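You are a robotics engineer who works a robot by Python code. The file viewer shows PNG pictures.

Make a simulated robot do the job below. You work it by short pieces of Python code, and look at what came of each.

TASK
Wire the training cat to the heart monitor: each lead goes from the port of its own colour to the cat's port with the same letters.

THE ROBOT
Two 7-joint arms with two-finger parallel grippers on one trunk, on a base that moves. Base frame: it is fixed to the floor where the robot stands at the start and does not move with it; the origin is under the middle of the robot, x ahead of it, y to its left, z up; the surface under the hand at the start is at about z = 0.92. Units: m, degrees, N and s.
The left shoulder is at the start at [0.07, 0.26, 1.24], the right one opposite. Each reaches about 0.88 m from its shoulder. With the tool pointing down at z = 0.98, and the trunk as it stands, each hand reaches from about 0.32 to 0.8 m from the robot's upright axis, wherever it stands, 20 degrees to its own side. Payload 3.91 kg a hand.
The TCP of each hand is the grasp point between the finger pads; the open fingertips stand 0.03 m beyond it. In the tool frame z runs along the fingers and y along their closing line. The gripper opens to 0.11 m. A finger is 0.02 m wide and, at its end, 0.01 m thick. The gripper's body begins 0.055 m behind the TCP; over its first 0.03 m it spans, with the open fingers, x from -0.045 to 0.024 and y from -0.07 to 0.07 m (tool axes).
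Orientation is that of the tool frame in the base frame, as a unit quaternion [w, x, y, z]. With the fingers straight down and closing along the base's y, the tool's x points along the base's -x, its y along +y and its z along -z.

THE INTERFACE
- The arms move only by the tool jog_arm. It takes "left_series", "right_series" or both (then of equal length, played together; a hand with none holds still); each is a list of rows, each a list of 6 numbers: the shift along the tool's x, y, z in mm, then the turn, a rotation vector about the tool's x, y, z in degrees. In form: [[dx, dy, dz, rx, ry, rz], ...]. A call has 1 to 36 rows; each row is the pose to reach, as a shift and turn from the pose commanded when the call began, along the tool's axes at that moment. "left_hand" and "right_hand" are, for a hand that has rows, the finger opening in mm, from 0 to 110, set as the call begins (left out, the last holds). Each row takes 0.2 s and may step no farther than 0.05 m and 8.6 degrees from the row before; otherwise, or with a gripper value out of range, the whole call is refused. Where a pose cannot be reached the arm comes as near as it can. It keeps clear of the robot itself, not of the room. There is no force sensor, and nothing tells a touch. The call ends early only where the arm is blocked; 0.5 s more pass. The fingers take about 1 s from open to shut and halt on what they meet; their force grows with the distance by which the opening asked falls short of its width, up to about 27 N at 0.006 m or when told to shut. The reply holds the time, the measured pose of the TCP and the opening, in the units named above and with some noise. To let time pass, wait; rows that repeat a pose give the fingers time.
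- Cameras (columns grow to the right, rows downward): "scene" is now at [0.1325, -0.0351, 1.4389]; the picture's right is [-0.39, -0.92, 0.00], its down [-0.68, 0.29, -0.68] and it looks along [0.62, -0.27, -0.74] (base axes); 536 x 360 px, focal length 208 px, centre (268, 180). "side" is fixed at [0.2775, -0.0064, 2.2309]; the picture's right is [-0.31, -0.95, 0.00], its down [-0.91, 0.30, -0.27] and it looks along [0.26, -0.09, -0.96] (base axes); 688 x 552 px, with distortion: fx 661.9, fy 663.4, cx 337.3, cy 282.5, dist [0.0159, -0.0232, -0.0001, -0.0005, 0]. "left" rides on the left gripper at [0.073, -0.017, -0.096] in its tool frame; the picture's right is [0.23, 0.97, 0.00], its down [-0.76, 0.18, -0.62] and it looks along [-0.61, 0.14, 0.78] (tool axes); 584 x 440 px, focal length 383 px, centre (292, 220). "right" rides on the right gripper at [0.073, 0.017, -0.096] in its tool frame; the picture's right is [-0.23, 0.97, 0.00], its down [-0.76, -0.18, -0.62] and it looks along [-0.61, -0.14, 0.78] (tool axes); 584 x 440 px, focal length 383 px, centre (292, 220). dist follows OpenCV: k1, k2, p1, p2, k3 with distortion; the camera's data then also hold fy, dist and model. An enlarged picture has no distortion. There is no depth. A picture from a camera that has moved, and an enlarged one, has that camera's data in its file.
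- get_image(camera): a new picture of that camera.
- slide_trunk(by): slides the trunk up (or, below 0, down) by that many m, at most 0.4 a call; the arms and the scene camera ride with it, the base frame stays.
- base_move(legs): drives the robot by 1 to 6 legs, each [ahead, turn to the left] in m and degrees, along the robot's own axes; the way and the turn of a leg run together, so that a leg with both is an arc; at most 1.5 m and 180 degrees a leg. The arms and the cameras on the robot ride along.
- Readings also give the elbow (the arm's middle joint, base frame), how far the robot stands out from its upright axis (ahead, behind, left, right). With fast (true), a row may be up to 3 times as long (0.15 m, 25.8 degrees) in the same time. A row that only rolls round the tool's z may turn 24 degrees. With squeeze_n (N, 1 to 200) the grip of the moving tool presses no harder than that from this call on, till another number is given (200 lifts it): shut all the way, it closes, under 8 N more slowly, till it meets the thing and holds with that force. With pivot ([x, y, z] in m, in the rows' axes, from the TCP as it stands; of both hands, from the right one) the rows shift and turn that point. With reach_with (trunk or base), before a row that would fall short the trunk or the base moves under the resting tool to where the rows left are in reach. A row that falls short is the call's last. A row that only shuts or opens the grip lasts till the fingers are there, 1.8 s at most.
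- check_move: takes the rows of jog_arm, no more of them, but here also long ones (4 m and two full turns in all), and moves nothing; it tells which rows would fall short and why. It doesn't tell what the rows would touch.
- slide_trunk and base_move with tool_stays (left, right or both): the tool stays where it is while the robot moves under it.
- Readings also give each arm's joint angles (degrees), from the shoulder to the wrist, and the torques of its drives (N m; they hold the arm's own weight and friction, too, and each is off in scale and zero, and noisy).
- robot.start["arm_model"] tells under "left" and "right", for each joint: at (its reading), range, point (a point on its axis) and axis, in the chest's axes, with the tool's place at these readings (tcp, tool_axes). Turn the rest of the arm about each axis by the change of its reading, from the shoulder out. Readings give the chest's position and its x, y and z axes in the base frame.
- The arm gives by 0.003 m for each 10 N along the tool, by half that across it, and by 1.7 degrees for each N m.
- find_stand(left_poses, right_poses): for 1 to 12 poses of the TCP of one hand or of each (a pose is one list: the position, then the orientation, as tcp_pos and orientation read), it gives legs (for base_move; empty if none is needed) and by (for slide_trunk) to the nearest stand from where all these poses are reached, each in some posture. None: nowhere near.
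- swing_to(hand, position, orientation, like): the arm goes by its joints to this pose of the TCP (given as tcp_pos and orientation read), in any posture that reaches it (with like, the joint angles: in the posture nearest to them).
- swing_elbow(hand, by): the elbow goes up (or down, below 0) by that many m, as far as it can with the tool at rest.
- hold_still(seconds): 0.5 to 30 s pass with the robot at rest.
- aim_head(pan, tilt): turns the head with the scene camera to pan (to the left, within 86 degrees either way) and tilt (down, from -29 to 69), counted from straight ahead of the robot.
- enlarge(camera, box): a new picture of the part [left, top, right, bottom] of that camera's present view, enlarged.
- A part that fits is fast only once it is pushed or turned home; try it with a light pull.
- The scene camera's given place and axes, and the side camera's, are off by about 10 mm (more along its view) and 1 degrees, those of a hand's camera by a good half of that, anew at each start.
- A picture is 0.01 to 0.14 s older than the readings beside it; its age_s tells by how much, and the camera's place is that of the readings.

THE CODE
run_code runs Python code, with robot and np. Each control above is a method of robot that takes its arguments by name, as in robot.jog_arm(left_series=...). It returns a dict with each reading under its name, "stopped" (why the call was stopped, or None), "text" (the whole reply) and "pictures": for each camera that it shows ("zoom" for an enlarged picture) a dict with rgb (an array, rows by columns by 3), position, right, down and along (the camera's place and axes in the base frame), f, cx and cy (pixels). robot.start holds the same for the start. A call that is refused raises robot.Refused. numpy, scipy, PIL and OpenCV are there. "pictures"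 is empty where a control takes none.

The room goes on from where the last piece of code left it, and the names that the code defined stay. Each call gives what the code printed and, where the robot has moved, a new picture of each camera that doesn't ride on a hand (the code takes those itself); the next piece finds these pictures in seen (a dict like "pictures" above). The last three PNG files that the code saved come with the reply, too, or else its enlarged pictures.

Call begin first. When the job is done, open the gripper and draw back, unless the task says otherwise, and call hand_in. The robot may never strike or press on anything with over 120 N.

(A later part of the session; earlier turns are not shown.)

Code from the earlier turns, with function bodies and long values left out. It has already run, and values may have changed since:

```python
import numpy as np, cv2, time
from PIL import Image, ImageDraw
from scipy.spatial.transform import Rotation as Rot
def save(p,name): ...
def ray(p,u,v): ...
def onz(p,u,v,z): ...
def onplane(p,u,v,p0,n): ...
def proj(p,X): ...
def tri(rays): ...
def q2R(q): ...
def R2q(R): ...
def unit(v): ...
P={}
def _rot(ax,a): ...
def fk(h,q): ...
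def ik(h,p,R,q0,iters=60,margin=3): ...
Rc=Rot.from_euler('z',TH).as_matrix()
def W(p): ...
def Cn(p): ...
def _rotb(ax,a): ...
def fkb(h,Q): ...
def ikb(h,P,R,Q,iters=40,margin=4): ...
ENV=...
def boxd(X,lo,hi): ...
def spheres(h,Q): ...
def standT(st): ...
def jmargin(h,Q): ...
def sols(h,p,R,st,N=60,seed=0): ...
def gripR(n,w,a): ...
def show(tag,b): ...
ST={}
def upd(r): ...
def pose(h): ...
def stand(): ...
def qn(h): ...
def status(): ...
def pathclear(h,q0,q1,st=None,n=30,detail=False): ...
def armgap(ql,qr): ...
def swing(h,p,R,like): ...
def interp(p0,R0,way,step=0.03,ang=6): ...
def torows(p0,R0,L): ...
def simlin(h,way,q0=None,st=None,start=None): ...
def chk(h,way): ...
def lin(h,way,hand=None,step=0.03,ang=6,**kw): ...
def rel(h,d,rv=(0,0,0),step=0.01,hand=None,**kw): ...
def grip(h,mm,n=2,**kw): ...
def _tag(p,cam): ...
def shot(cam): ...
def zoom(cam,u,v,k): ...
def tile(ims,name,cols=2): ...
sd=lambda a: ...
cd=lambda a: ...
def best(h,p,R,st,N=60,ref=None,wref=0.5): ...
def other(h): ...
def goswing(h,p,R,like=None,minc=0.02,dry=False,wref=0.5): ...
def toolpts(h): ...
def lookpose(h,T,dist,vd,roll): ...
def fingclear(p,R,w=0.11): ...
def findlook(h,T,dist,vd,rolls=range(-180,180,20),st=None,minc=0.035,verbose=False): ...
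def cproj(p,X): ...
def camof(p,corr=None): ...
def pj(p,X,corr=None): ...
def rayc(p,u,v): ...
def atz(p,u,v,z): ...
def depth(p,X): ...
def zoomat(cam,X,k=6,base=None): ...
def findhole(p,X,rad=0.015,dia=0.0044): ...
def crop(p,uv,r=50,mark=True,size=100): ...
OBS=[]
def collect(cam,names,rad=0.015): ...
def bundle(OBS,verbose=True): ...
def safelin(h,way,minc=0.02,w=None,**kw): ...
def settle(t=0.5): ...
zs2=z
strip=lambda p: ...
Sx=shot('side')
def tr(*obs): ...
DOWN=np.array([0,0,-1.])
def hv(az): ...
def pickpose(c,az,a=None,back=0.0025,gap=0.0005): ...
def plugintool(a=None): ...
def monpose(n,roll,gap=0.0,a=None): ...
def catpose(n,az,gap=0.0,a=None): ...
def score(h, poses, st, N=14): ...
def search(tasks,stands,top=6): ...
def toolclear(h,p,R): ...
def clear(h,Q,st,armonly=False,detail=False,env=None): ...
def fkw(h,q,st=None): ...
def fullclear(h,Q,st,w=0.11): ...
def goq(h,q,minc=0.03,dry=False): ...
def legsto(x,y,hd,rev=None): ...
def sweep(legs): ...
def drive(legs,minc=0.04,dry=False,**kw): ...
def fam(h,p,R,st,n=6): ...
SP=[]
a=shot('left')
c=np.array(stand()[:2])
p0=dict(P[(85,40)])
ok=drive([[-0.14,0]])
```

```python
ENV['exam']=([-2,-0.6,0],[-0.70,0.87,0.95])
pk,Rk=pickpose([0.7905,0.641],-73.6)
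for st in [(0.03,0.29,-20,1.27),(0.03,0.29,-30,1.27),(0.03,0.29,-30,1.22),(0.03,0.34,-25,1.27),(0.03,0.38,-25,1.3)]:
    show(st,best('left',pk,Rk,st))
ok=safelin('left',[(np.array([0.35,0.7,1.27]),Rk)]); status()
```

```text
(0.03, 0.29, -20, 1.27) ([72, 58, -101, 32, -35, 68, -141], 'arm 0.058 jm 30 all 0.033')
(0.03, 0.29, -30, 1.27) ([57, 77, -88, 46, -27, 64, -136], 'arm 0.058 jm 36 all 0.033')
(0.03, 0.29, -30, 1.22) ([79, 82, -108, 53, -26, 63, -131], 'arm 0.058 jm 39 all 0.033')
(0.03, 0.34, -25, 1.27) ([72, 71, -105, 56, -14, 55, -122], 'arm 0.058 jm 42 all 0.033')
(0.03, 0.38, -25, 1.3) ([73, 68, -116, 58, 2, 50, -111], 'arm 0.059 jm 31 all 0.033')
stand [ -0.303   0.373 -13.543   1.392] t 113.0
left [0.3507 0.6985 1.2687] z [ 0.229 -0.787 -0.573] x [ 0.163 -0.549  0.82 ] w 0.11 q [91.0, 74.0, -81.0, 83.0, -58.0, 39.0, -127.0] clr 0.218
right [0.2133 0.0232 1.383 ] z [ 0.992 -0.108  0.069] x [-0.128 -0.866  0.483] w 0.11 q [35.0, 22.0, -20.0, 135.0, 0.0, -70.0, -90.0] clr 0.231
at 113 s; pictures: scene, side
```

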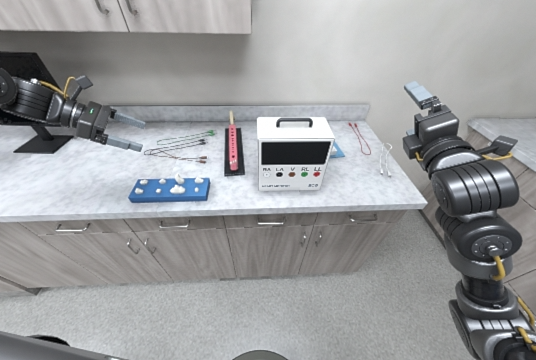

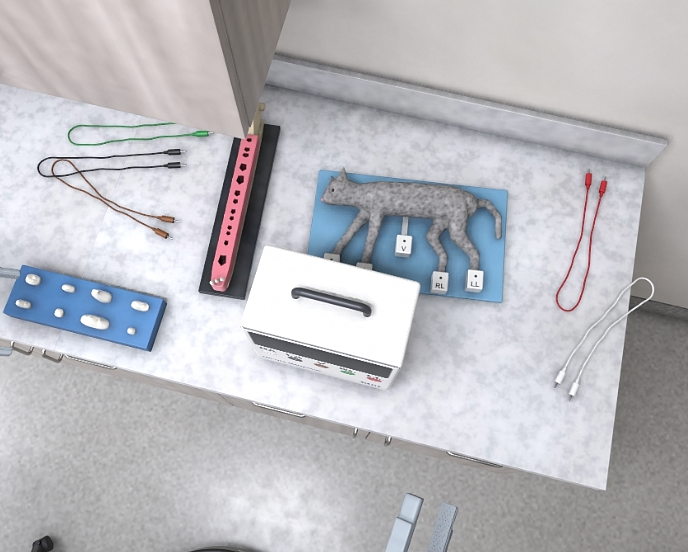

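```python
def trunk(z,minc=0.03,**kw):
    s=stand(); c={h:min(fullclear(h,qn(h),(s[0],s[1],s[2],zz),ST[h+'_gripper_width']) for zz in np.linspace(s[3],z,8)) for h in('left','right')}; print('trunk',c)
    if min(v[0] for v in c.values())<minc and not kw: print(' not moved'); return False
    upd(robot.slide_trunk(by=float(z-s[3]),**kw)); return True
upd(robot.slide_trunk(by=-0.06))
ok=drive([[0,3],[0.2,0],[0,-14],[0.135,0]],minc=0.03)
status()
```

```text
drive [[0.0, 3.0], [0.2, 0.0], [0.0, -14.0], [0.135, 0.0]] -> [  0.016   0.279 -24.547   1.332] {'left': (-0.006, 'cabinet'), 'right': (0.107, 'monitor')}
 not moved
stand [ -0.304   0.372 -13.547   1.332] t 114.4
left [0.3507 0.6988 1.2083] z [ 0.229 -0.787 -0.573] x [ 0.165 -0.549  0.819] w 0.11 q [94.0, 75.0, -85.0, 83.0, -56.0, 40.0, -126.0] clr 0.207
right [0.2112 0.0229 1.3244] z [ 0.992 -0.107  0.07 ] x [-0.128 -0.866  0.483] w 0.11 q [35.0, 23.0, -21.0, 135.0, 1.0, -70.0, -89.0] clr 0.235
at 114 s; pictures: scene, side
```

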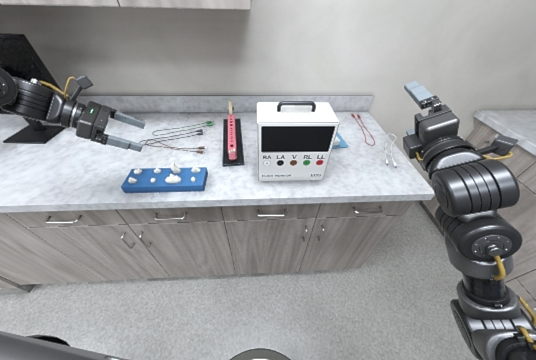

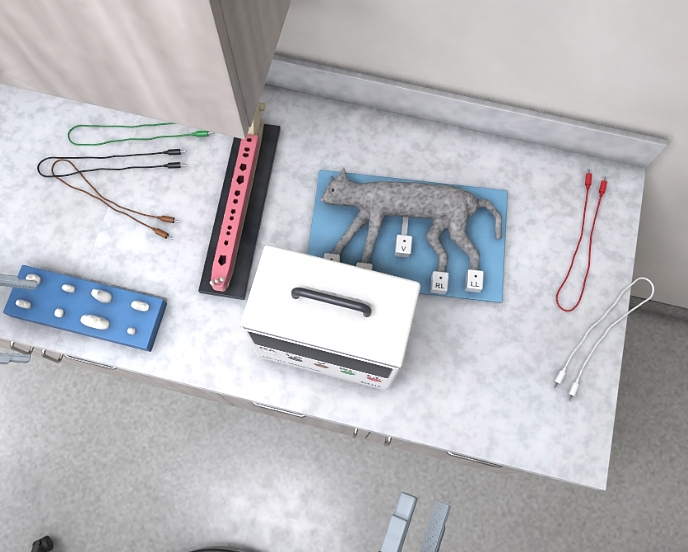

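```python
p0=dict(P[(10,20)]); p0['cam']='scene'
print('cabinet corner',tr((Sx,(246,138)),(p0,(324,116)),(shot('scene'),(248,10))))
trunk(1.26)
ok=drive([[0,8],[0.2,0],[0,-19],[0.13,0]],minc=0.03)
status()
```

```text
cabinet corner (array([0.6326, 0.3627, 1.4523]), array([0.0022, 0.0048, 0.0048]))
trunk {'left': (0.099, 'fingers'), 'right': (0.197, 'fingers')}
drive [[0.0, 8.0], [0.2, 0.0], [0.0, -19.0], [0.13, 0.0]] -> [  0.014   0.301 -24.543   1.261] {'left': (0.066, 'cabinet'), 'right': (0.013, 'fingers')}
 not moved
stand [ -0.304   0.374 -13.543   1.261] t 115.9
left [0.35   0.6993 1.137 ] z [ 0.228 -0.787 -0.573] x [ 0.162 -0.55   0.819] w 0.11 q [94.0, 75.0, -85.0, 83.0, -56.0, 40.0, -126.0] clr 0.137
right [0.2129 0.0222 1.2517] z [ 0.992 -0.106  0.071] x [-0.127 -0.867  0.482] w 0.11 q [35.0, 22.0, -20.0, 135.0, -1.0, -70.0, -89.0] clr 0.232
at 116 s; pictures: scene, side
```

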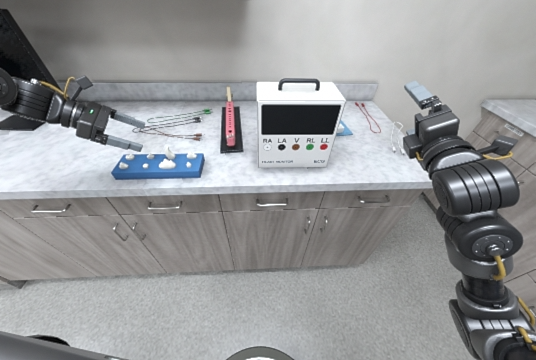

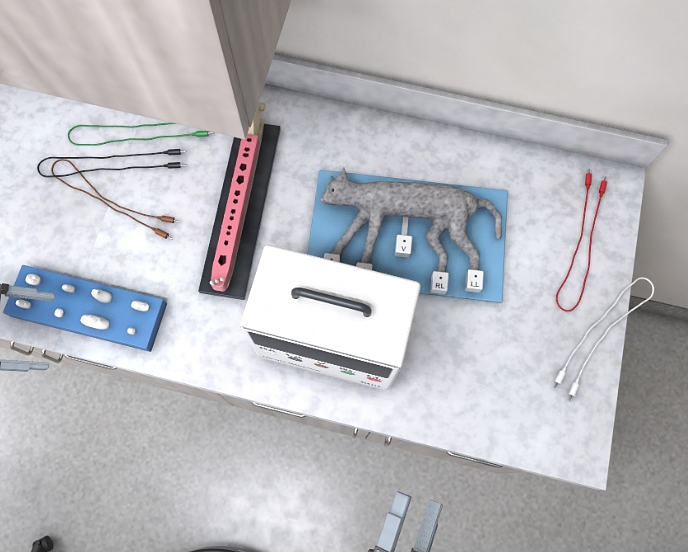

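```python
p,R=pose('right'); safelin('right',[(p+np.array([-0.02,-0.13,0.0]),Rot.from_euler('z',-15,degrees=True).as_matrix()@R)])
ok=drive([[0,8],[0.2,0],[0,-19],[0.13,0]],minc=0.03)
status()
if ok:
    safelin('left',[(pk+np.array([0,0.0,0.06]),Rk)],hand=50); status()
    a=shot('left'); z=zoomat('left',[0.7905,0.641,0.9265],3); tile([a,z],'a.png')
```

```text
drive [[0.0, 8.0], [0.2, 0.0], [0.0, -19.0], [0.13, 0.0]] -> [  0.013   0.3   -24.543   1.261] {'left': (0.065, 'cabinet'), 'right': (0.092, 'monitor')}
 at [  0.012   0.3   -24.118   1.261]
stand [  0.012   0.3   -24.118   1.261] t 122.2
left [0.7144 0.5006 1.1382] z [ 0.081 -0.816 -0.572] x [ 0.057 -0.569  0.82 ] w 0.11 q [94.0, 75.0, -85.0, 83.0, -56.0, 40.0, -126.0] clr 0.065
right [ 0.41   -0.2624  1.2535] z [ 0.852 -0.519  0.073] x [-0.485 -0.729  0.484] w 0.11 q [30.0, 30.0, -8.0, 132.0, 3.0, -68.0, -92.0] clr 0.193
stand [  0.011   0.301 -24.11    1.259] t 124.4
left [0.7853 0.6606 1.004 ] z [ 0.225 -0.788 -0.573] x [ 0.162 -0.549  0.82 ] w 0.0498 q [83.0, 66.0, -104.0, 37.0, -46.0, 66.0, -145.0] clr 0.091
right [ 0.4121 -0.2642  1.2526] z [ 0.851 -0.52   0.071] x [-0.486 -0.728  0.484] w 0.11 q [30.0, 30.0, -8.0, 132.0, 3.0, -68.0, -92.0] clr 0.194
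at 124 s; pictures: scene, side, a.png
```

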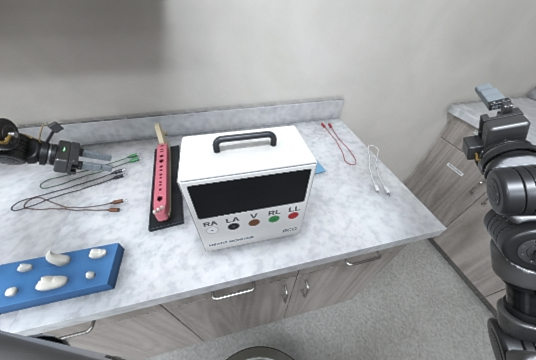

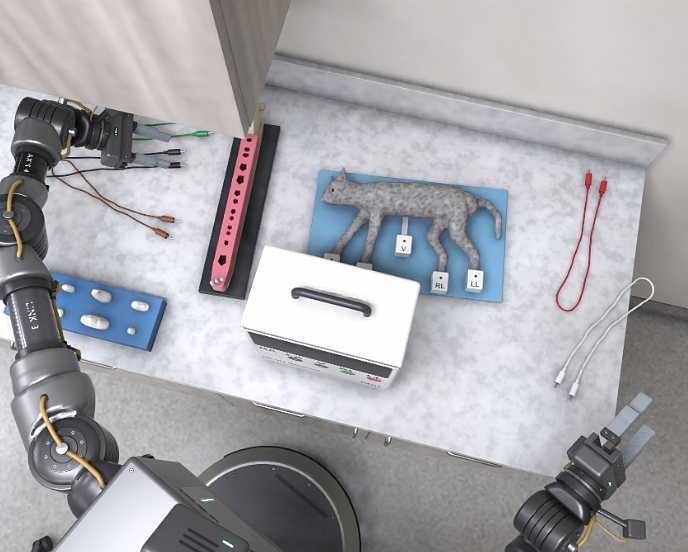

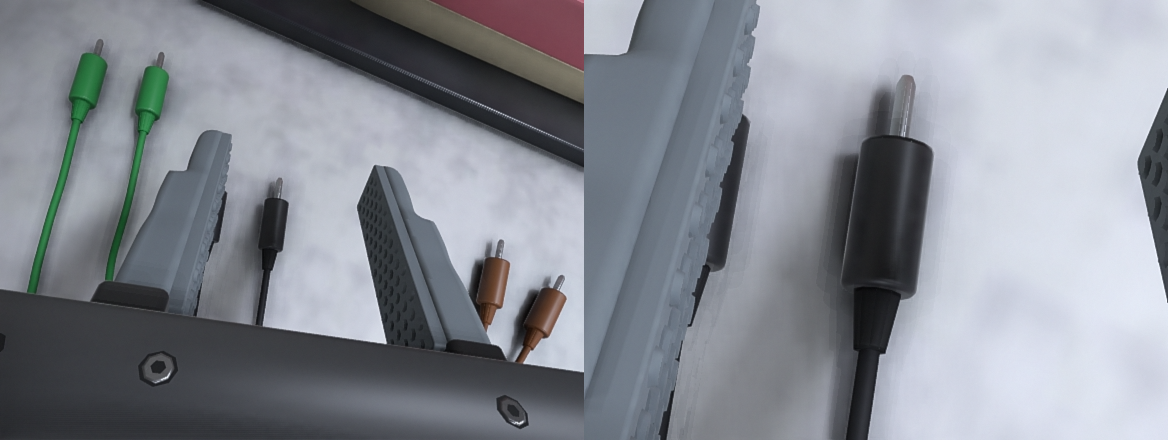

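```python
def overlay(p,segs,col=(255,255,0)):
    im=Image.fromarray(p['rgb'].astype(np.uint8)); d=ImageDraw.Draw(im)
    for s in segs:
        uv=pj(p,np.array(s)); d.line([tuple(x) for x in uv],fill=col)
    q=dict(p); q['rgb']=np.array(im); return q
def fingsegs(h):
    p,R=pose(h); w=ST[h+'_gripper_width']
    return [p+np.array([[-0.01,s*w/2,0],[-0.01,s*w/2,0.03],[0.01,s*w/2,0.03],[0.01,s*w/2,0]])@R.T for s in(-1,1)]
tip=atz(z,323,75,0.9265); fr=atz(z,314,141,0.9265); re=atz(z,295,287,0.9265)
print(tip,fr,re,np.linalg.norm(tip-fr),np.linalg.norm(fr-re),np.degrees(np.arctan2(*(tip-re)[[1,0]])))
print(tr((z,(323,75)),(zs2,(270,174))), np.linalg.norm(atz(z,265,215,0.9265)-atz(z,341,225,0.9265)))
z2=zoom('left',300,190,2.2)
save(overlay(z2,fingsegs('left')),'a.png')
```

```text
[0.7968 0.6141 0.9265] [0.7931 0.6263 0.9265] [0.7851 0.6515 0.9265] 0.012704657638673051 0.02651253601048549 -72.61072135223813
(array([0.797 , 0.6148, 0.9284]), array([0.0003, 0.0003])) 0.013305135293095313
at 124 s; pictures: a.png
```

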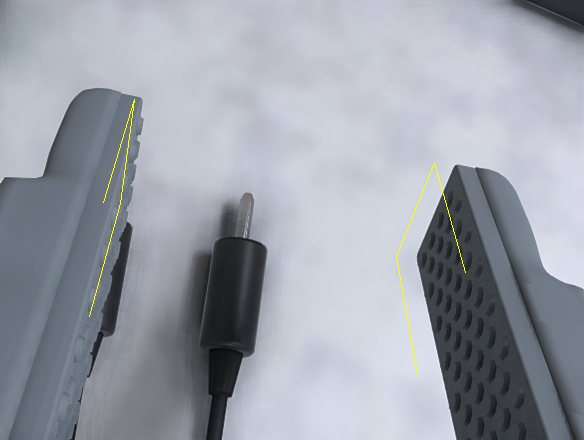

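```python
FZ=[]
def tipshots(h):
    p,R=pose(h); w=ST[h+'_gripper_width']; b=shot(h)
    for s in(-1,1):
        z_=zoomat(h,p+R@np.array([0,s*w/2,0.03]),5,b); z_['w']=w; z_['s']=s; FZ.append(z_)
grip('left',100); tipshots('left'); tipshots('right')
tile([f['rgb'][40:400,142:442] for f in FZ],'a.png',4)
print([(f['cam'],f['w'],f['s']) for f in FZ])
```

```text
[('left', 0.1006, -1), ('left', 0.1006, 1), ('right', 0.11, -1), ('right', 0.11, 1)]
at 126 s; pictures: scene, side, a.png
```

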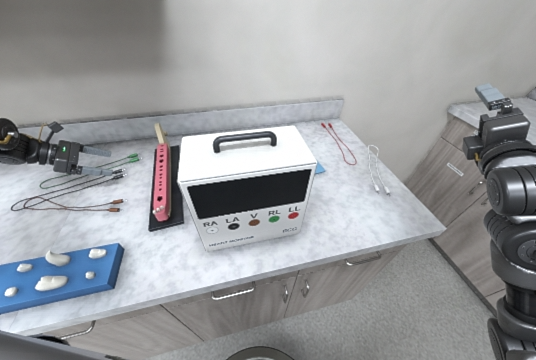

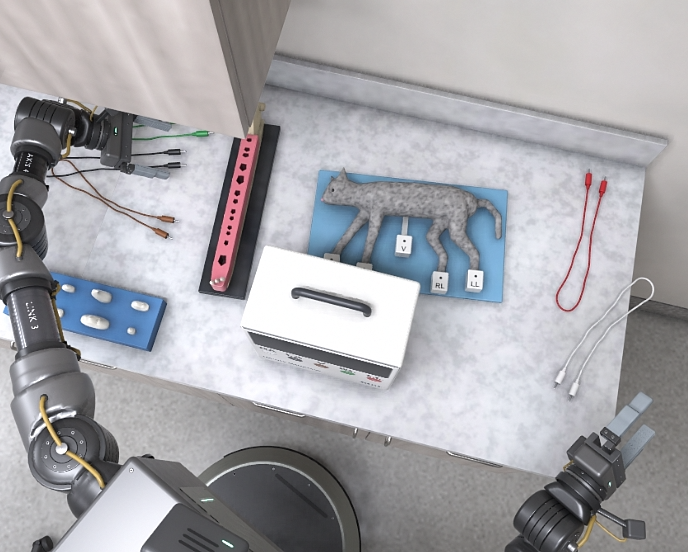

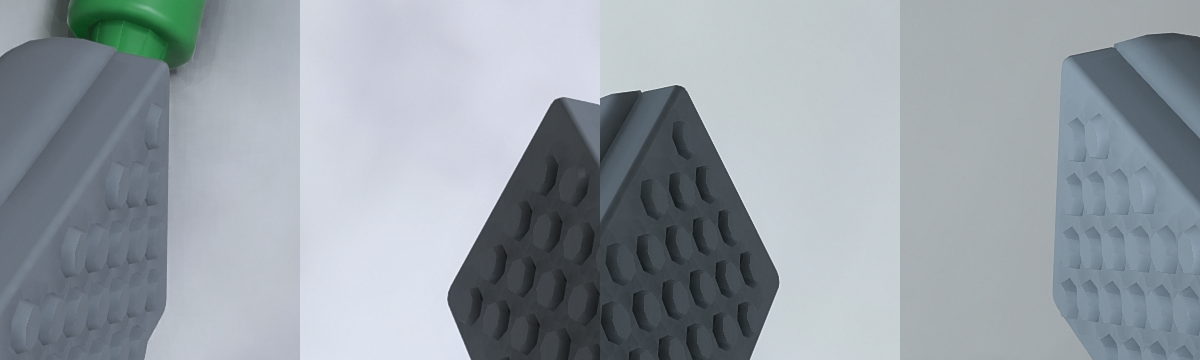

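```python
z2['w']=0.0498
FO=[]
for f,(a_,b_) in zip(FZ,[((169,62),(167,305)),((258,96),(146,298)),((83,84),(180,284)),((163,57),(153,304))]):
    FO.append((strip(f),f['s'],1,np.array(a_)+[142.5,40.5])); FO.append((strip(f),f['s'],-1,np.array(b_)+[142.5,40.5]))
FO+= [(strip(z2),-1,1,np.array([143.5,97.5])),(strip(z2),1,1,np.array([457.5,164.5])),(strip(z2),1,-1,np.array([416.5,258.5]))]
src=open('lib10.py').read()
src=src.replace("V=x[nP+24:].reshape(-1,6); r=[]","V=x[nP+24:-3].reshape(-1,6); r=[]; g=x[-3:]")
src=src.replace("        return np.r_[","        for p_,s_,e_,uv in FO: r.append((pj(p_,p_['tool'][0]+p_['tool'][1]@np.array([e_*g[0],s_*(p_['w']/2+g[1]),g[2]]),c[cams.index(p_['cam'])])-uv)/2.5)\n        r.append((g-[0.01,0.001,0.03])/[0.001,0.0005,0.002])\n        return np.r_[")
src=src.replace("np.zeros(6*len(views))]","np.zeros(6*len(views)),[0.01,0.001,0.03]]").replace("V=s.x[nP+24:].reshape(-1,6);","print('finger',s.x[-3:],s.fun[2*len(OBS):2*len(OBS)+2*len(FO)].round(1)); V=s.x[nP+24:-3].reshape(-1,6);")
open('lib10.py','w').write(src); exec(src); bundle(OBS)
tip=atz(z,323,75,0.9265); fr=atz(z,314,141,0.9265); re=atz(z,295,287,0.9265); print(tip,fr,re)
print(tr((z,(323,75)),(zs2,(270,174))))
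```

```text
cLA [0.6496 0.1843 0.9577] [1.1 1.9 2.1]
cLL [ 0.6887 -0.039   0.9576] [1.1 0.8 1.7]
cRL [0.6683 0.0291 0.9577] [0.9 0.8 1.3]
cV [0.7284 0.1173 0.9575] [1.  0.8 1.3]
mLA [0.4278 0.2665 1.0246] [0.9 0.5 0.5]
mLL [0.4255 0.1159 1.0246] [0.9 0.6 0.5]
mRA [0.4286 0.3167 1.0246] [1.  0.6 0.6]
mRL [0.4262 0.166  1.0246] [0.9 0.6 0.5]
mV [0.427  0.2162 1.0246] [0.9 0.5 0.5]
left [-3.  -3.7  4.2] [ 0.04 -0.21 -0.22] [0.6 0.9 1. ]
right [-5.2  6.6 -3.6] [ 0.02 -0.23 -0.35] [0.5 0.9 1. ]
scene [-0.8  4.7  1.2] [-0.03  0.72 -0.89] [3.4 4.4 2.8]
side [-0.  -5.6 -9.5] [0.45 0.08 0.05] [6.8 7.4 4.1]
res rms 0.24 []
finger [0.0098 0.001  0.0299] [ 0.3 -1.4 -0.4  0.6 -0.2 -0.7 -0.2 -0.7 -0.5  0.3  0.3 -0.3  0.1  0.4  0.  -0.4  0.1  2.5 -0.3  2.5  0.3  1.9]
view rms 0.35 0.06
[0.7995 0.6147 0.9265] [0.7957 0.6267 0.9265] [0.7877 0.6518 0.9265]
(array([0.7992, 0.6151, 0.9272]), array([0.0003, 0.0003]))
at 126 s; pictures: none, as the robot has not moved
```

```python
c=(fr+re)/2; pk,Rk=pickpose(c,-72.6)
lin('left',[(pk+[0,0,0.03],Rk)],hand=24); settle()
lin('left',[(pk+[0,0,0.004],Rk)],step=0.008); settle(); status(); print(pose('left')[0]-pk)
z=zoomat('left',c,3); save(overlay(z,fingsegs('left')),'a.png')
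save(zoomat('scene',c,6),'b.png')
```

```text
stand [  0.011   0.301 -24.11    1.259] t 129.4
left [0.7845 0.6613 0.9498] z [ 0.25  -0.781 -0.572] x [ 0.174 -0.545  0.82 ] w 0.0244 q [71.0, 63.0, -97.0, 33.0, -39.0, 66.0, -143.0] clr 0.037
right [ 0.4125 -0.264   1.2524] z [ 0.851 -0.52   0.071] x [-0.486 -0.728  0.484] w 0.11 q [30.0, 30.0, -8.0, 132.0, 3.0, -68.0, -92.0] clr 0.194
[-0.0009  0.0017  0.0039]
at 129 s; pictures: scene, side, a.png, b.png
```

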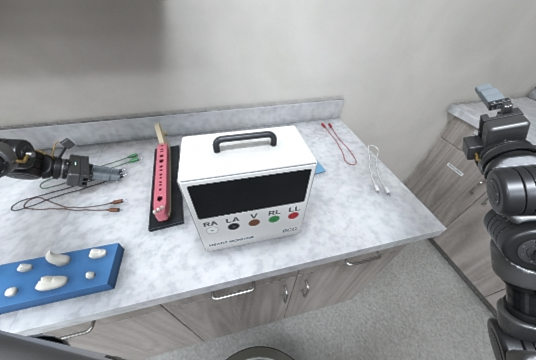

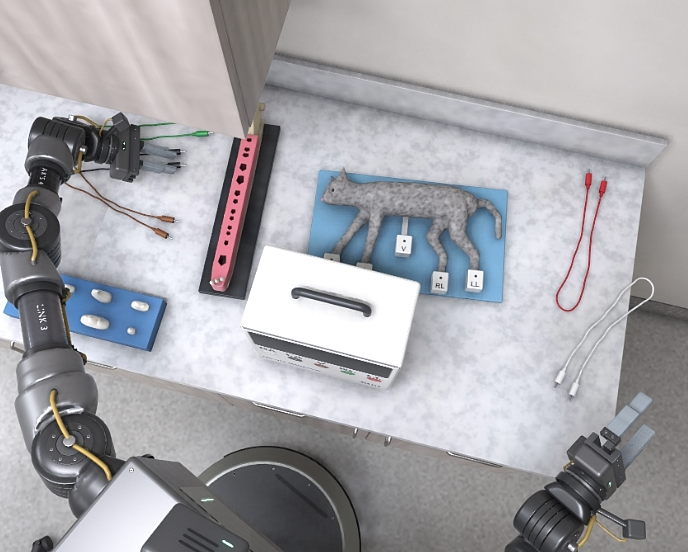

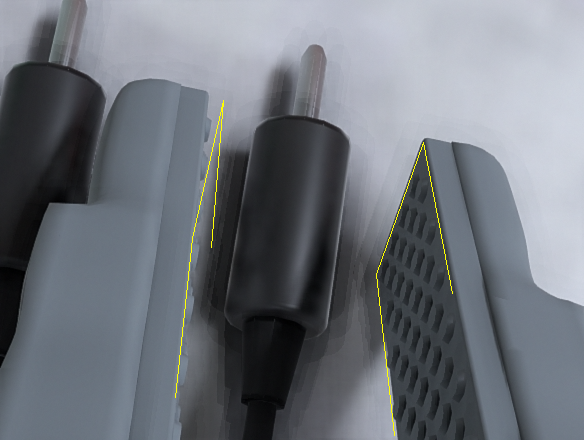

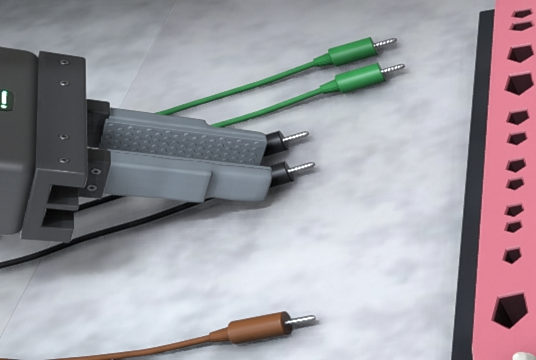

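```python
tip=atz(z,314,45,0.9265); fr=atz(z,303,127,0.9265); re=atz(z,276,315,0.9265); c=(fr+re)/2; az=np.degrees(np.arctan2(*(tip-re)[[1,0]])); print(c,az,np.linalg.norm(fr-re))
pk,Rk=pickpose(c,-72.6); d=pk-pose('left')[0]; print(d)
rel('left',[d[0],d[1],0])
def gray(p): return cv2.GaussianBlur(cv2.cvtColor(p['rgb'].astype(np.uint8),cv2.COLOR_RGB2GRAY),(0,0),1.2).astype(np.float32)
def shiftof(a,b):
    Wm=np.eye(2,3,dtype=np.float32)
    try: cc,Wm=cv2.findTransformECC(gray(a),gray(b),Wm,cv2.MOTION_TRANSLATION,(3,100,1e-5))
    except Exception as e: return None
    return Wm[:,2].round(1)
b=shot('left'); uv=pj(b,[0.88,0.60,0.9265]); print(uv)
z0=zoom('left',*uv,4)
for i in range(6):
    rel('left',[0,0,-0.001]); settle(); z1=zoom('left',*uv,4); p,R=pose('left')
    print(i,'corner z %.4f'%(p+R@[-0.01,0,0.03])[2],shiftof(z0,z1),ST['left_joint torques'][:4]); z0=z1
save(z1,'a.png')
```

```text
[0.792  0.6392 0.9265] -72.26173607766061 0.026187929140605325
[ 0.0012 -0.0017 -0.0039]
[141.9606  11.8901]
0 corner z 0.9248 [-0.5  0.2] [15.33, 7.08, 3.99, -2.9]
1 corner z 0.9241 [-9.  -2.7] [15.44, 7.03, 4.35, -2.64]
2 corner z 0.9218 [-1.2 -8.2] [15.25, 7.46, 3.97, -2.59]
3 corner z 0.9218 [ 0.5 -1.2] [15.39, 7.12, 4.26, -2.7]
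4 corner z 0.9217 [ -8.4 -15.4] [15.65, 6.69, 4.02, -2.86]
5 corner z 0.9198 [-0.1 -9.3] [14.52, 7.19, 3.66, -3.13]
at 135 s; pictures: scene, side, a.png
```

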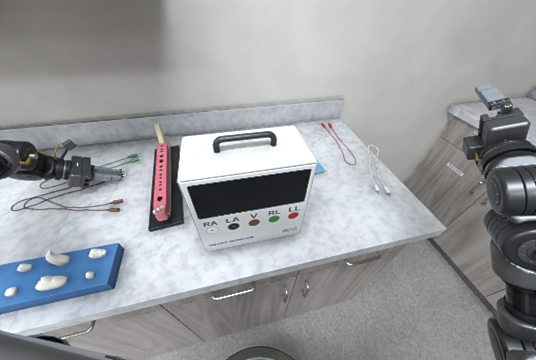

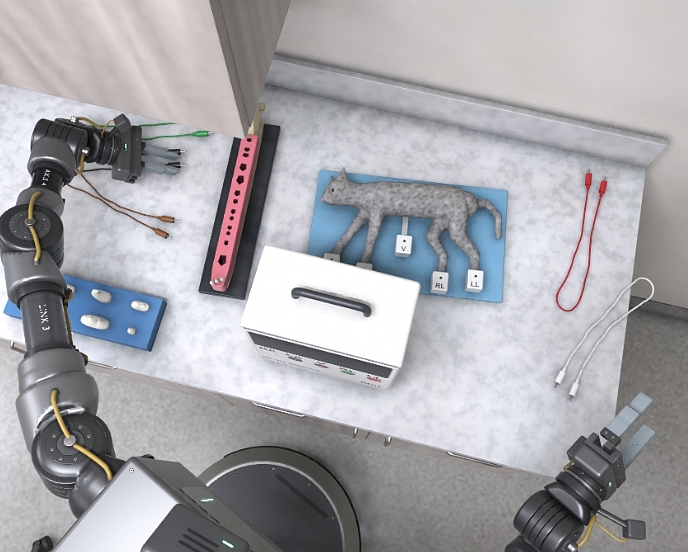

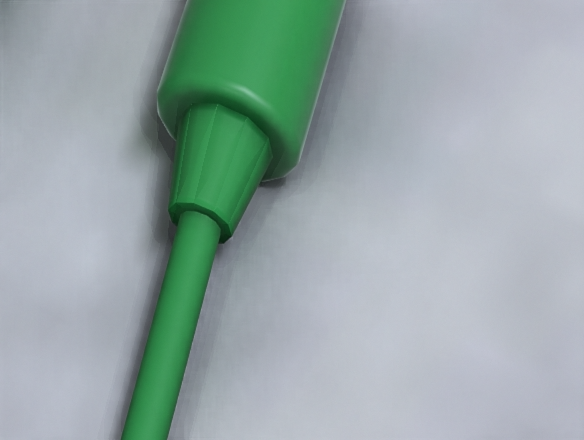

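```python
grip('left',0,n=3); print(ST['left_gripper_width'])
z0=zoom('left',285,160,3)
rel('left',[0,0,0.05]); settle(); print(ST['left_gripper_width'])
z1=zoom('left',285,160,3); tile([z0,z1],'a.png')
p,R=pose('left'); save(zoomat('scene',p+R@[0,0,0.02],6),'b.png')
```

```text
0.0119
0.0119
at 138 s; pictures: scene, side, a.png, b.png
```

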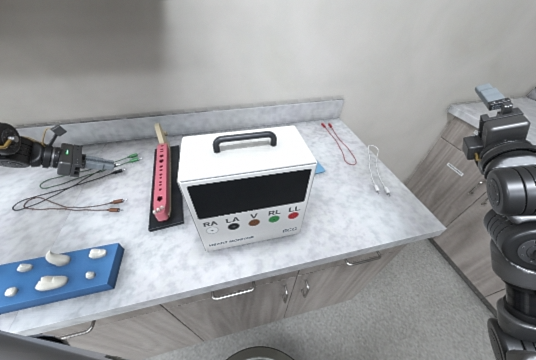

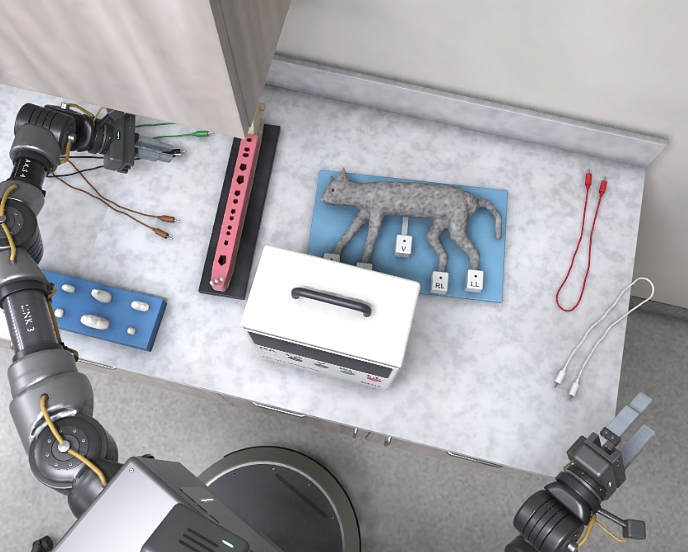

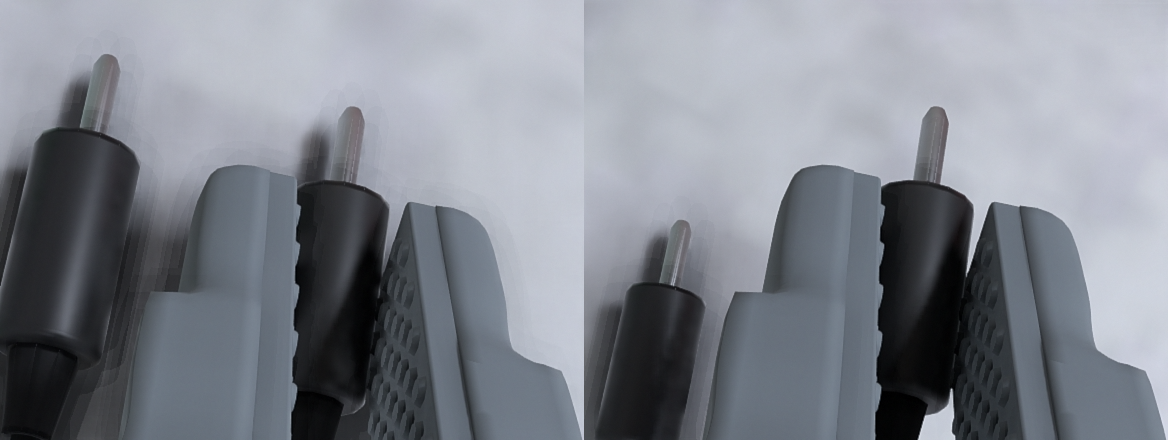

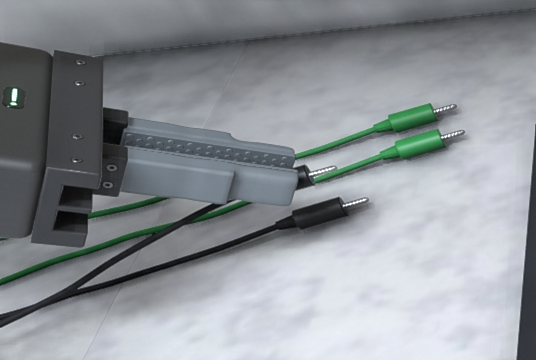

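```python
ENV['cabinet']=([0.615,0.355,1.44],[1.1,3,2.4]); ENV['cabhandle']=([0.585,0.70,1.47],[0.7,0.86,1.7])
R60=gripR(hv(-60),[0,0,-1],35)
ok=safelin('left',[(np.array([0.66,0.62,1.15]),R60),(np.array([0.535,0.59,1.22]),R60),(np.array([0.535,0.59,1.36]),R60)],step=0.02)
status(); upd(robot.aim_head(pan=55,tilt=25))
```

```text
stand [  0.011   0.301 -24.11    1.259] t 144.1
left [0.5353 0.5903 1.3607] z [ 0.407 -0.712 -0.572] x [ 0.287 -0.495  0.82 ] w 0.0119 q [60.0, 103.0, -7.0, 116.0, -74.0, 39.0, -81.0] clr 0.042
right [ 0.4122 -0.2641  1.2521] z [ 0.85  -0.522  0.07 ] x [-0.486 -0.727  0.486] w 0.11 q [30.0, 30.0, -8.0, 132.0, 3.0, -68.0, -92.0] clr 0.194
at 146 s; pictures: scene, side
```

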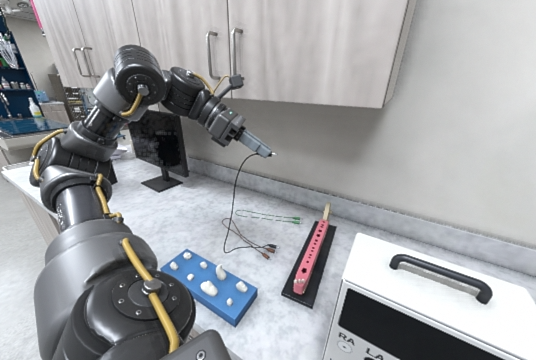

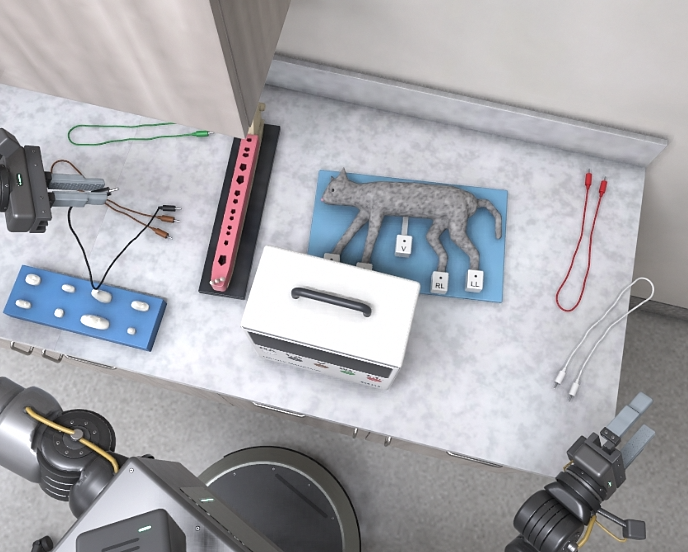

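```python
a=zoom('scene',245,225,2.2); b=zoom('side',115,240,3.5); tile([a,cv2.resize(b['rgb'],(449,360))],'a.png')
```

```text
at 146 s; pictures: a.png
```

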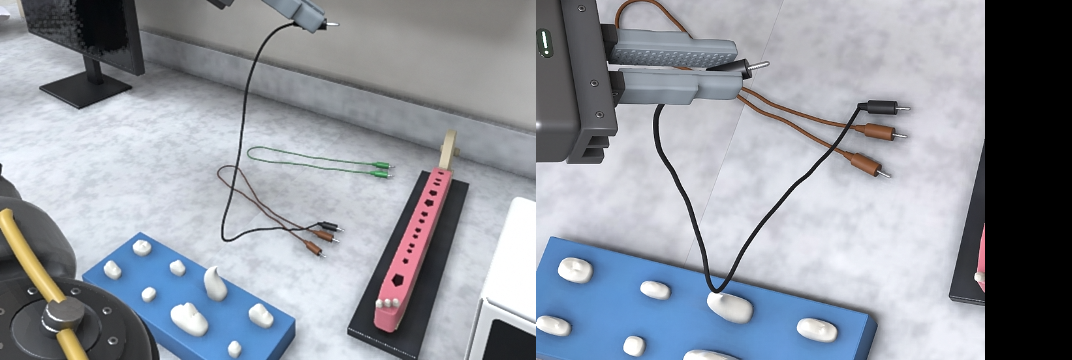

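```python
sc=shot('scene'); print('handle',atz(sc,232,73,1.49), onplane(sc,232,73,W([0.6,0,0]),W([1,0,0]))@Rc)
trunk(1.41,minc=0.02); status()
a=zoom('scene',255,235,1.6); save(a,'a.png')
```

```text
handle [0.0737 0.2749 1.49  ] [0.6    0.7088 1.52  ]
trunk {'left': (0.029, 'cabhandle'), 'right': (0.194, 'counter')}
stand [  0.012   0.301 -24.11    1.41 ] t 148.2
left [0.5374 0.59   1.5105] z [ 0.407 -0.712 -0.572] x [ 0.287 -0.495  0.82 ] w 0.0119 q [60.0, 103.0, -7.0, 116.0, -73.0, 39.0, -81.0] clr 0.027
right [ 0.4119 -0.2645  1.4036] z [ 0.851 -0.52   0.07 ] x [-0.485 -0.728  0.485] w 0.11 q [30.0, 30.0, -8.0, 132.0, 2.0, -68.0, -91.0] clr 0.256
at 149 s; pictures: scene, side, a.png
```

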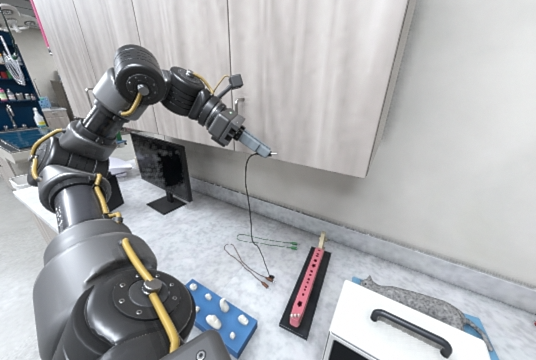

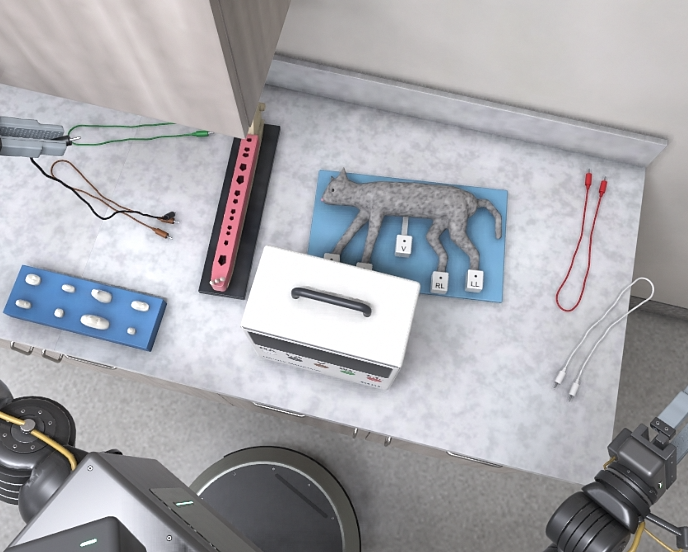

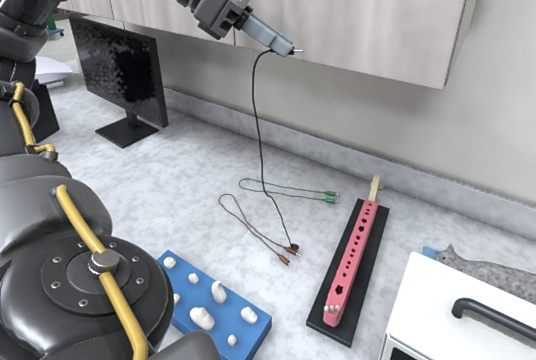

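```python
ok=safelin('left',[(np.array([0.535,0.58,1.57]),R60)],step=0.004); 
a=zoom('scene',262,255,3)
ok=safelin('left',[(np.array([0.53,0.575,1.68]),R60)],step=0.008); status()
b=zoom('scene',262,245,3); settle(0.7); c=zoom('scene',262,245,3)
tile([a,b,c],'a.png',3)
```

```text
stand [  0.011   0.3   -24.11    1.412] t 155.9
left [0.5296 0.5765 1.681 ] z [ 0.411 -0.709 -0.572] x [ 0.285 -0.496  0.82 ] w 0.0119 q [26.0, 129.0, 16.0, 93.0, -55.0, 60.0, -77.0] clr 0.043
right [ 0.4115 -0.2647  1.4039] z [ 0.851 -0.521  0.073] x [-0.487 -0.727  0.484] w 0.11 q [30.0, 30.0, -8.0, 131.0, 2.0, -68.0, -92.0] clr 0.254
at 157 s; pictures: scene, side, a.png
```

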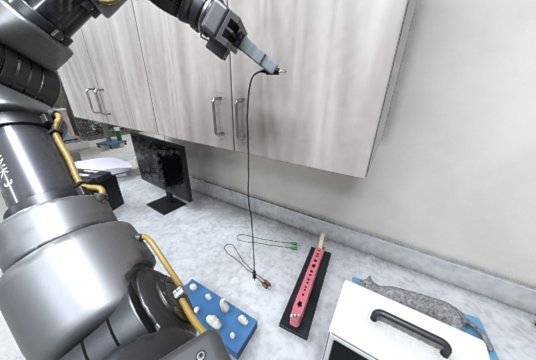

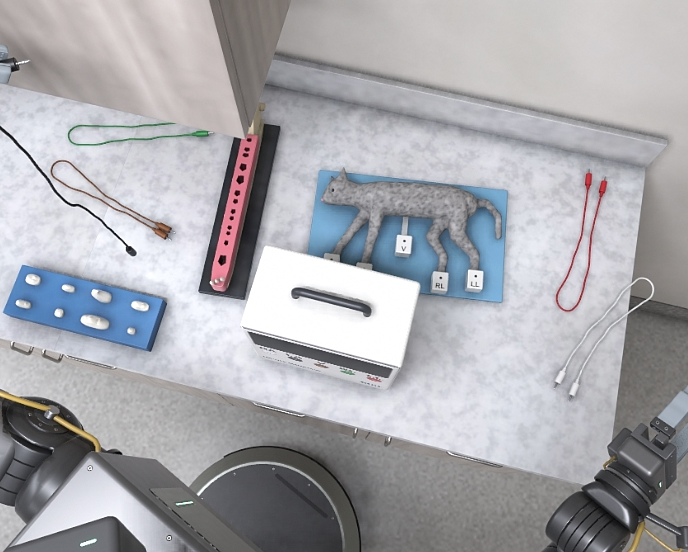

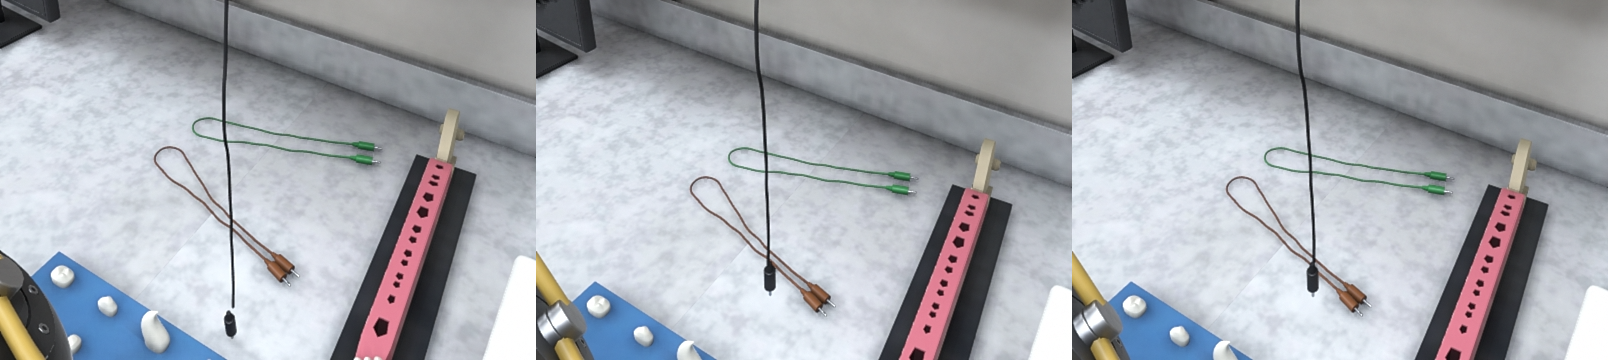

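```python
def darkblob(p,th=60,k=7):
    g=cv2.cvtColor(p['rgb'].astype(np.uint8),cv2.COLOR_RGB2GRAY); m=cv2.morphologyEx((g<th).astype(np.uint8),cv2.MORPH_OPEN,np.ones((k,k),np.uint8))
    n,l,s,c=cv2.connectedComponentsWithStats(m)
    return c[1+np.argmax(s[1:,4])] if n>1 else None
for i in range(14):
    z=zoom('side',125,245,6); c=darkblob(z,70,19); print(ST['time'],None if c is None else c.round(), end=' | ')
    settle(0.5 if i!=6 else 10)
save(z,'a.png')
```

```text
157.0 [321. 421.] | 160.7 [335. 340.] | 161.6 [346. 369.] | 162.4 [317. 380.] | 163.3 [365. 330.] | 164.2 [300. 413.] | 165.1 [375. 303.] | 175.5 [339. 360.] | 176.0 [339. 360.] | 176.5 [339. 360.] | 177.0 [339. 360.] | 177.5 [339. 360.] | 178.0 [339. 360.] | 178.5 [339. 360.] |
at 179 s; pictures: scene, side, a.png
```

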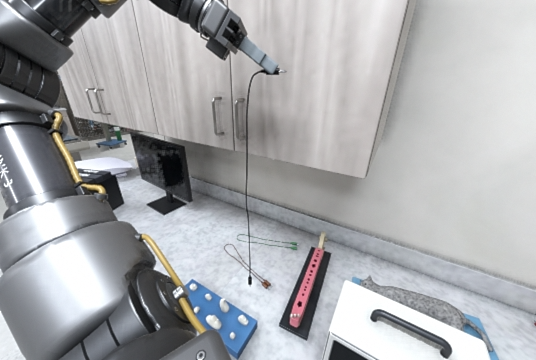

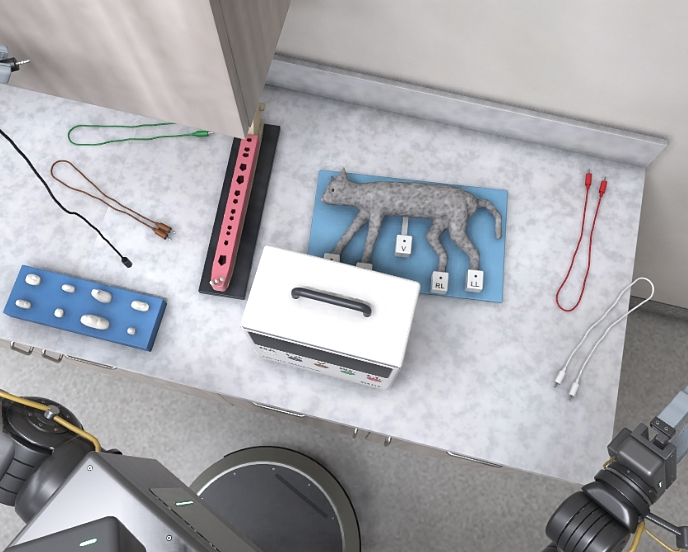

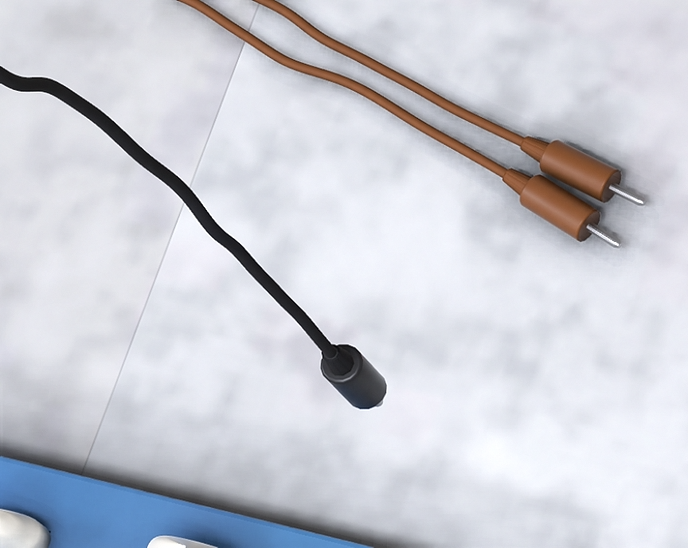

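```python
ok=drive([[-0.05,0],[0,8],[-0.17,0]],minc=0.03); status()
st=stand()
def catchpose(c,az,n=DOWN,a=35,deep=0.010,back=0.0025):
    R=gripR(n,hv(az),a); pt=np.array([-0.01,0,0.03])+back*np.array([sd(a),0,cd(a)])+deep*np.array([cd(a),0,-sd(a)])
    return np.array(c)-R@pt,R
for c in ([0.25,0.3,1.1],[0.28,0.42,1.1],[0.25,0.5,1.1]):
  for az in (30,60,90):
    show((c,az),best('right',*catchpose(c,az),st))
for ro in (30,60,90): show(('mon',ro),best('right',*monpose('mLA',ro),st))
```

```text
drive [[-0.05, 0.0], [0.0, 8.0], [-0.17, 0.0]] -> [ -0.198   0.368 -16.11    1.412] {'left': (0.041, 'cabhandle'), 'right': (0.247, 'counter')}
 at [ -0.198   0.369 -16.34    1.412]
stand [ -0.198   0.369 -16.34    1.412] t 182.3
left [0.2773 0.713  1.6816] z [ 0.503 -0.648 -0.571] x [ 0.348 -0.453  0.821] w 0.0119 q [26.0, 129.0, 16.0, 93.0, -56.0, 60.0, -77.0] clr 0.252
right [ 0.2747 -0.1361  1.4035] z [ 0.913 -0.403  0.072] x [-0.385 -0.786  0.484] w 0.11 q [30.0, 30.0, -8.0, 132.0, 2.0, -68.0, -92.0] clr 0.254
([0.25, 0.3, 1.1], 30) ([93, 4, -108, 120, -57, -38, 152], 'arm 0.212 jm 20 all 0.165')
([0.25, 0.3, 1.1], 60) ([78, 17, -89, 113, -57, -21, 100], 'arm 0.179 jm 27 all 0.129')
([0.25, 0.3, 1.1], 90) ([80, 15, -89, 100, -58, 4, 66], 'arm 0.133 jm 26 all 0.103')
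([0.28, 0.42, 1.1], 30) ([81, -12, -94, 99, -71, -39, 146], 'arm 0.184 jm 11 all 0.135')
([0.28, 0.42, 1.1], 60) ([75, -2, -86, 96, -61, -24, 100], 'arm 0.149 jm 21 all 0.099')
([0.28, 0.42, 1.1], 90) ([77, -3, -85, 82, -62, 1, 65], 'arm 0.104 jm 20 all 0.073')
([0.25, 0.5, 1.1], 30) None
([0.25, 0.5, 1.1], 60) ([75, -14, -87, 91, -62, -28, 106], 'arm 0.189 jm 9 all 0.155')
([0.25, 0.5, 1.1], 90) ([76, -13, -85, 79, -62, -5, 70], 'arm 0.134 jm 10 all 0.117')
('mon', 30) ([33, 11, -60, 93, -3, -48, -105], 'arm 0.110 jm 34 all 0.065')
('mon', 60) ([30, 14, -57, 88, -6, -21, -81], 'arm 0.111 jm 37 all 0.062')
('mon', 90) ([24, 11, -51, 77, -4, 6, -65], 'arm 0.076 jm 34 all 0.034')
at 182 s; pictures: scene, side
```

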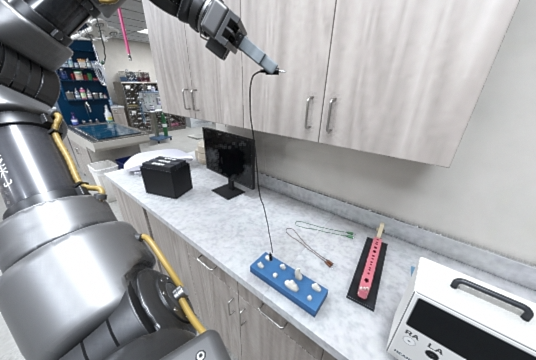

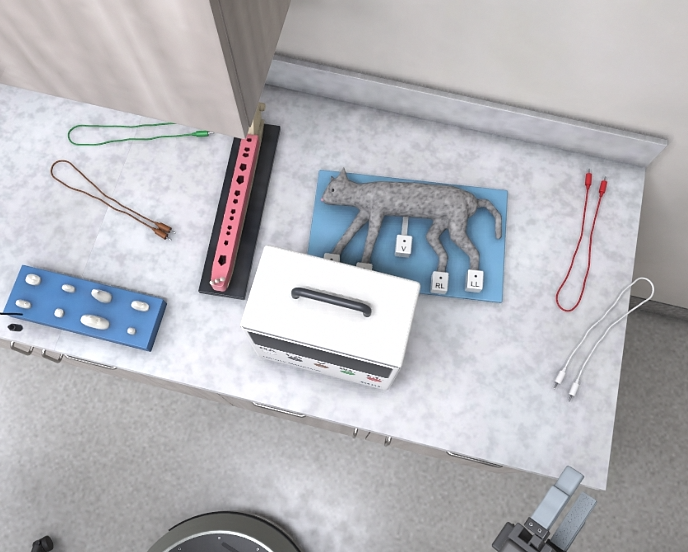

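```python
p,R=pose('left')
ok=safelin('left',[(np.array([0.27,0.28,1.70]),gripR(hv(-60),[0,0,-1],35))],step=0.015)
pc,Rcatch=catchpose([0.25,0.32,1.1],75)
pre=pc+np.array([-0.03,-0.2,0.05])
Q,ok,c=simlin('right',[(pre,Rcatch)]); print(ok,c,Q[-1].round()); print(chk('right',[(pre,Rcatch)]))
show('',best('right',pre,Rcatch,stand()))
upd(robot.aim_head(pan=5,tilt=45)); status()
```

```text
NOT MOVED False {} fing 0.277 gap 0.478 [-23. 144.  80. 100. -52.  29. -37.] left hand would fall short: row 9, 10 (row 9: joint 2 at its end (1 is at the shoulder); short by 0.021 m and 0.0 degrees; another posture of the arm reaches the last pose; with reach_with the robot looks for a place from which the rows are in reach)
True {} [ 100.   42. -110.  117.  -41.   10.   75.]
right hand would fall short: row 1, 2, 3, 4, 5, 6, 7, 8, 9, 10 (row 1: the arm can't take that pose from this posture; short by 0.009 m and 3.0 degrees; another posture of the arm reaches the last pose; with reach_with the robot looks for a place from which the rows are in reach)
 ([87, 44, -90, 116, -56, 8, 73], 'arm 0.204 jm 28 all 0.149')
stand [ -0.197   0.369 -16.34    1.412] t 187.1
left [0.278  0.7128 1.6815] z [ 0.503 -0.648 -0.571] x [ 0.348 -0.453  0.821] w 0.0119 q [26.0, 129.0, 16.0, 93.0, -55.0, 60.0, -77.0] clr 0.252
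right [ 0.2752 -0.1364  1.4033] z [ 0.913 -0.403  0.072] x [-0.385 -0.786  0.484] w 0.11 q [30.0, 30.0, -8.0, 132.0, 2.0, -68.0, -92.0] clr 0.254
at 187 s; pictures: scene, side
```

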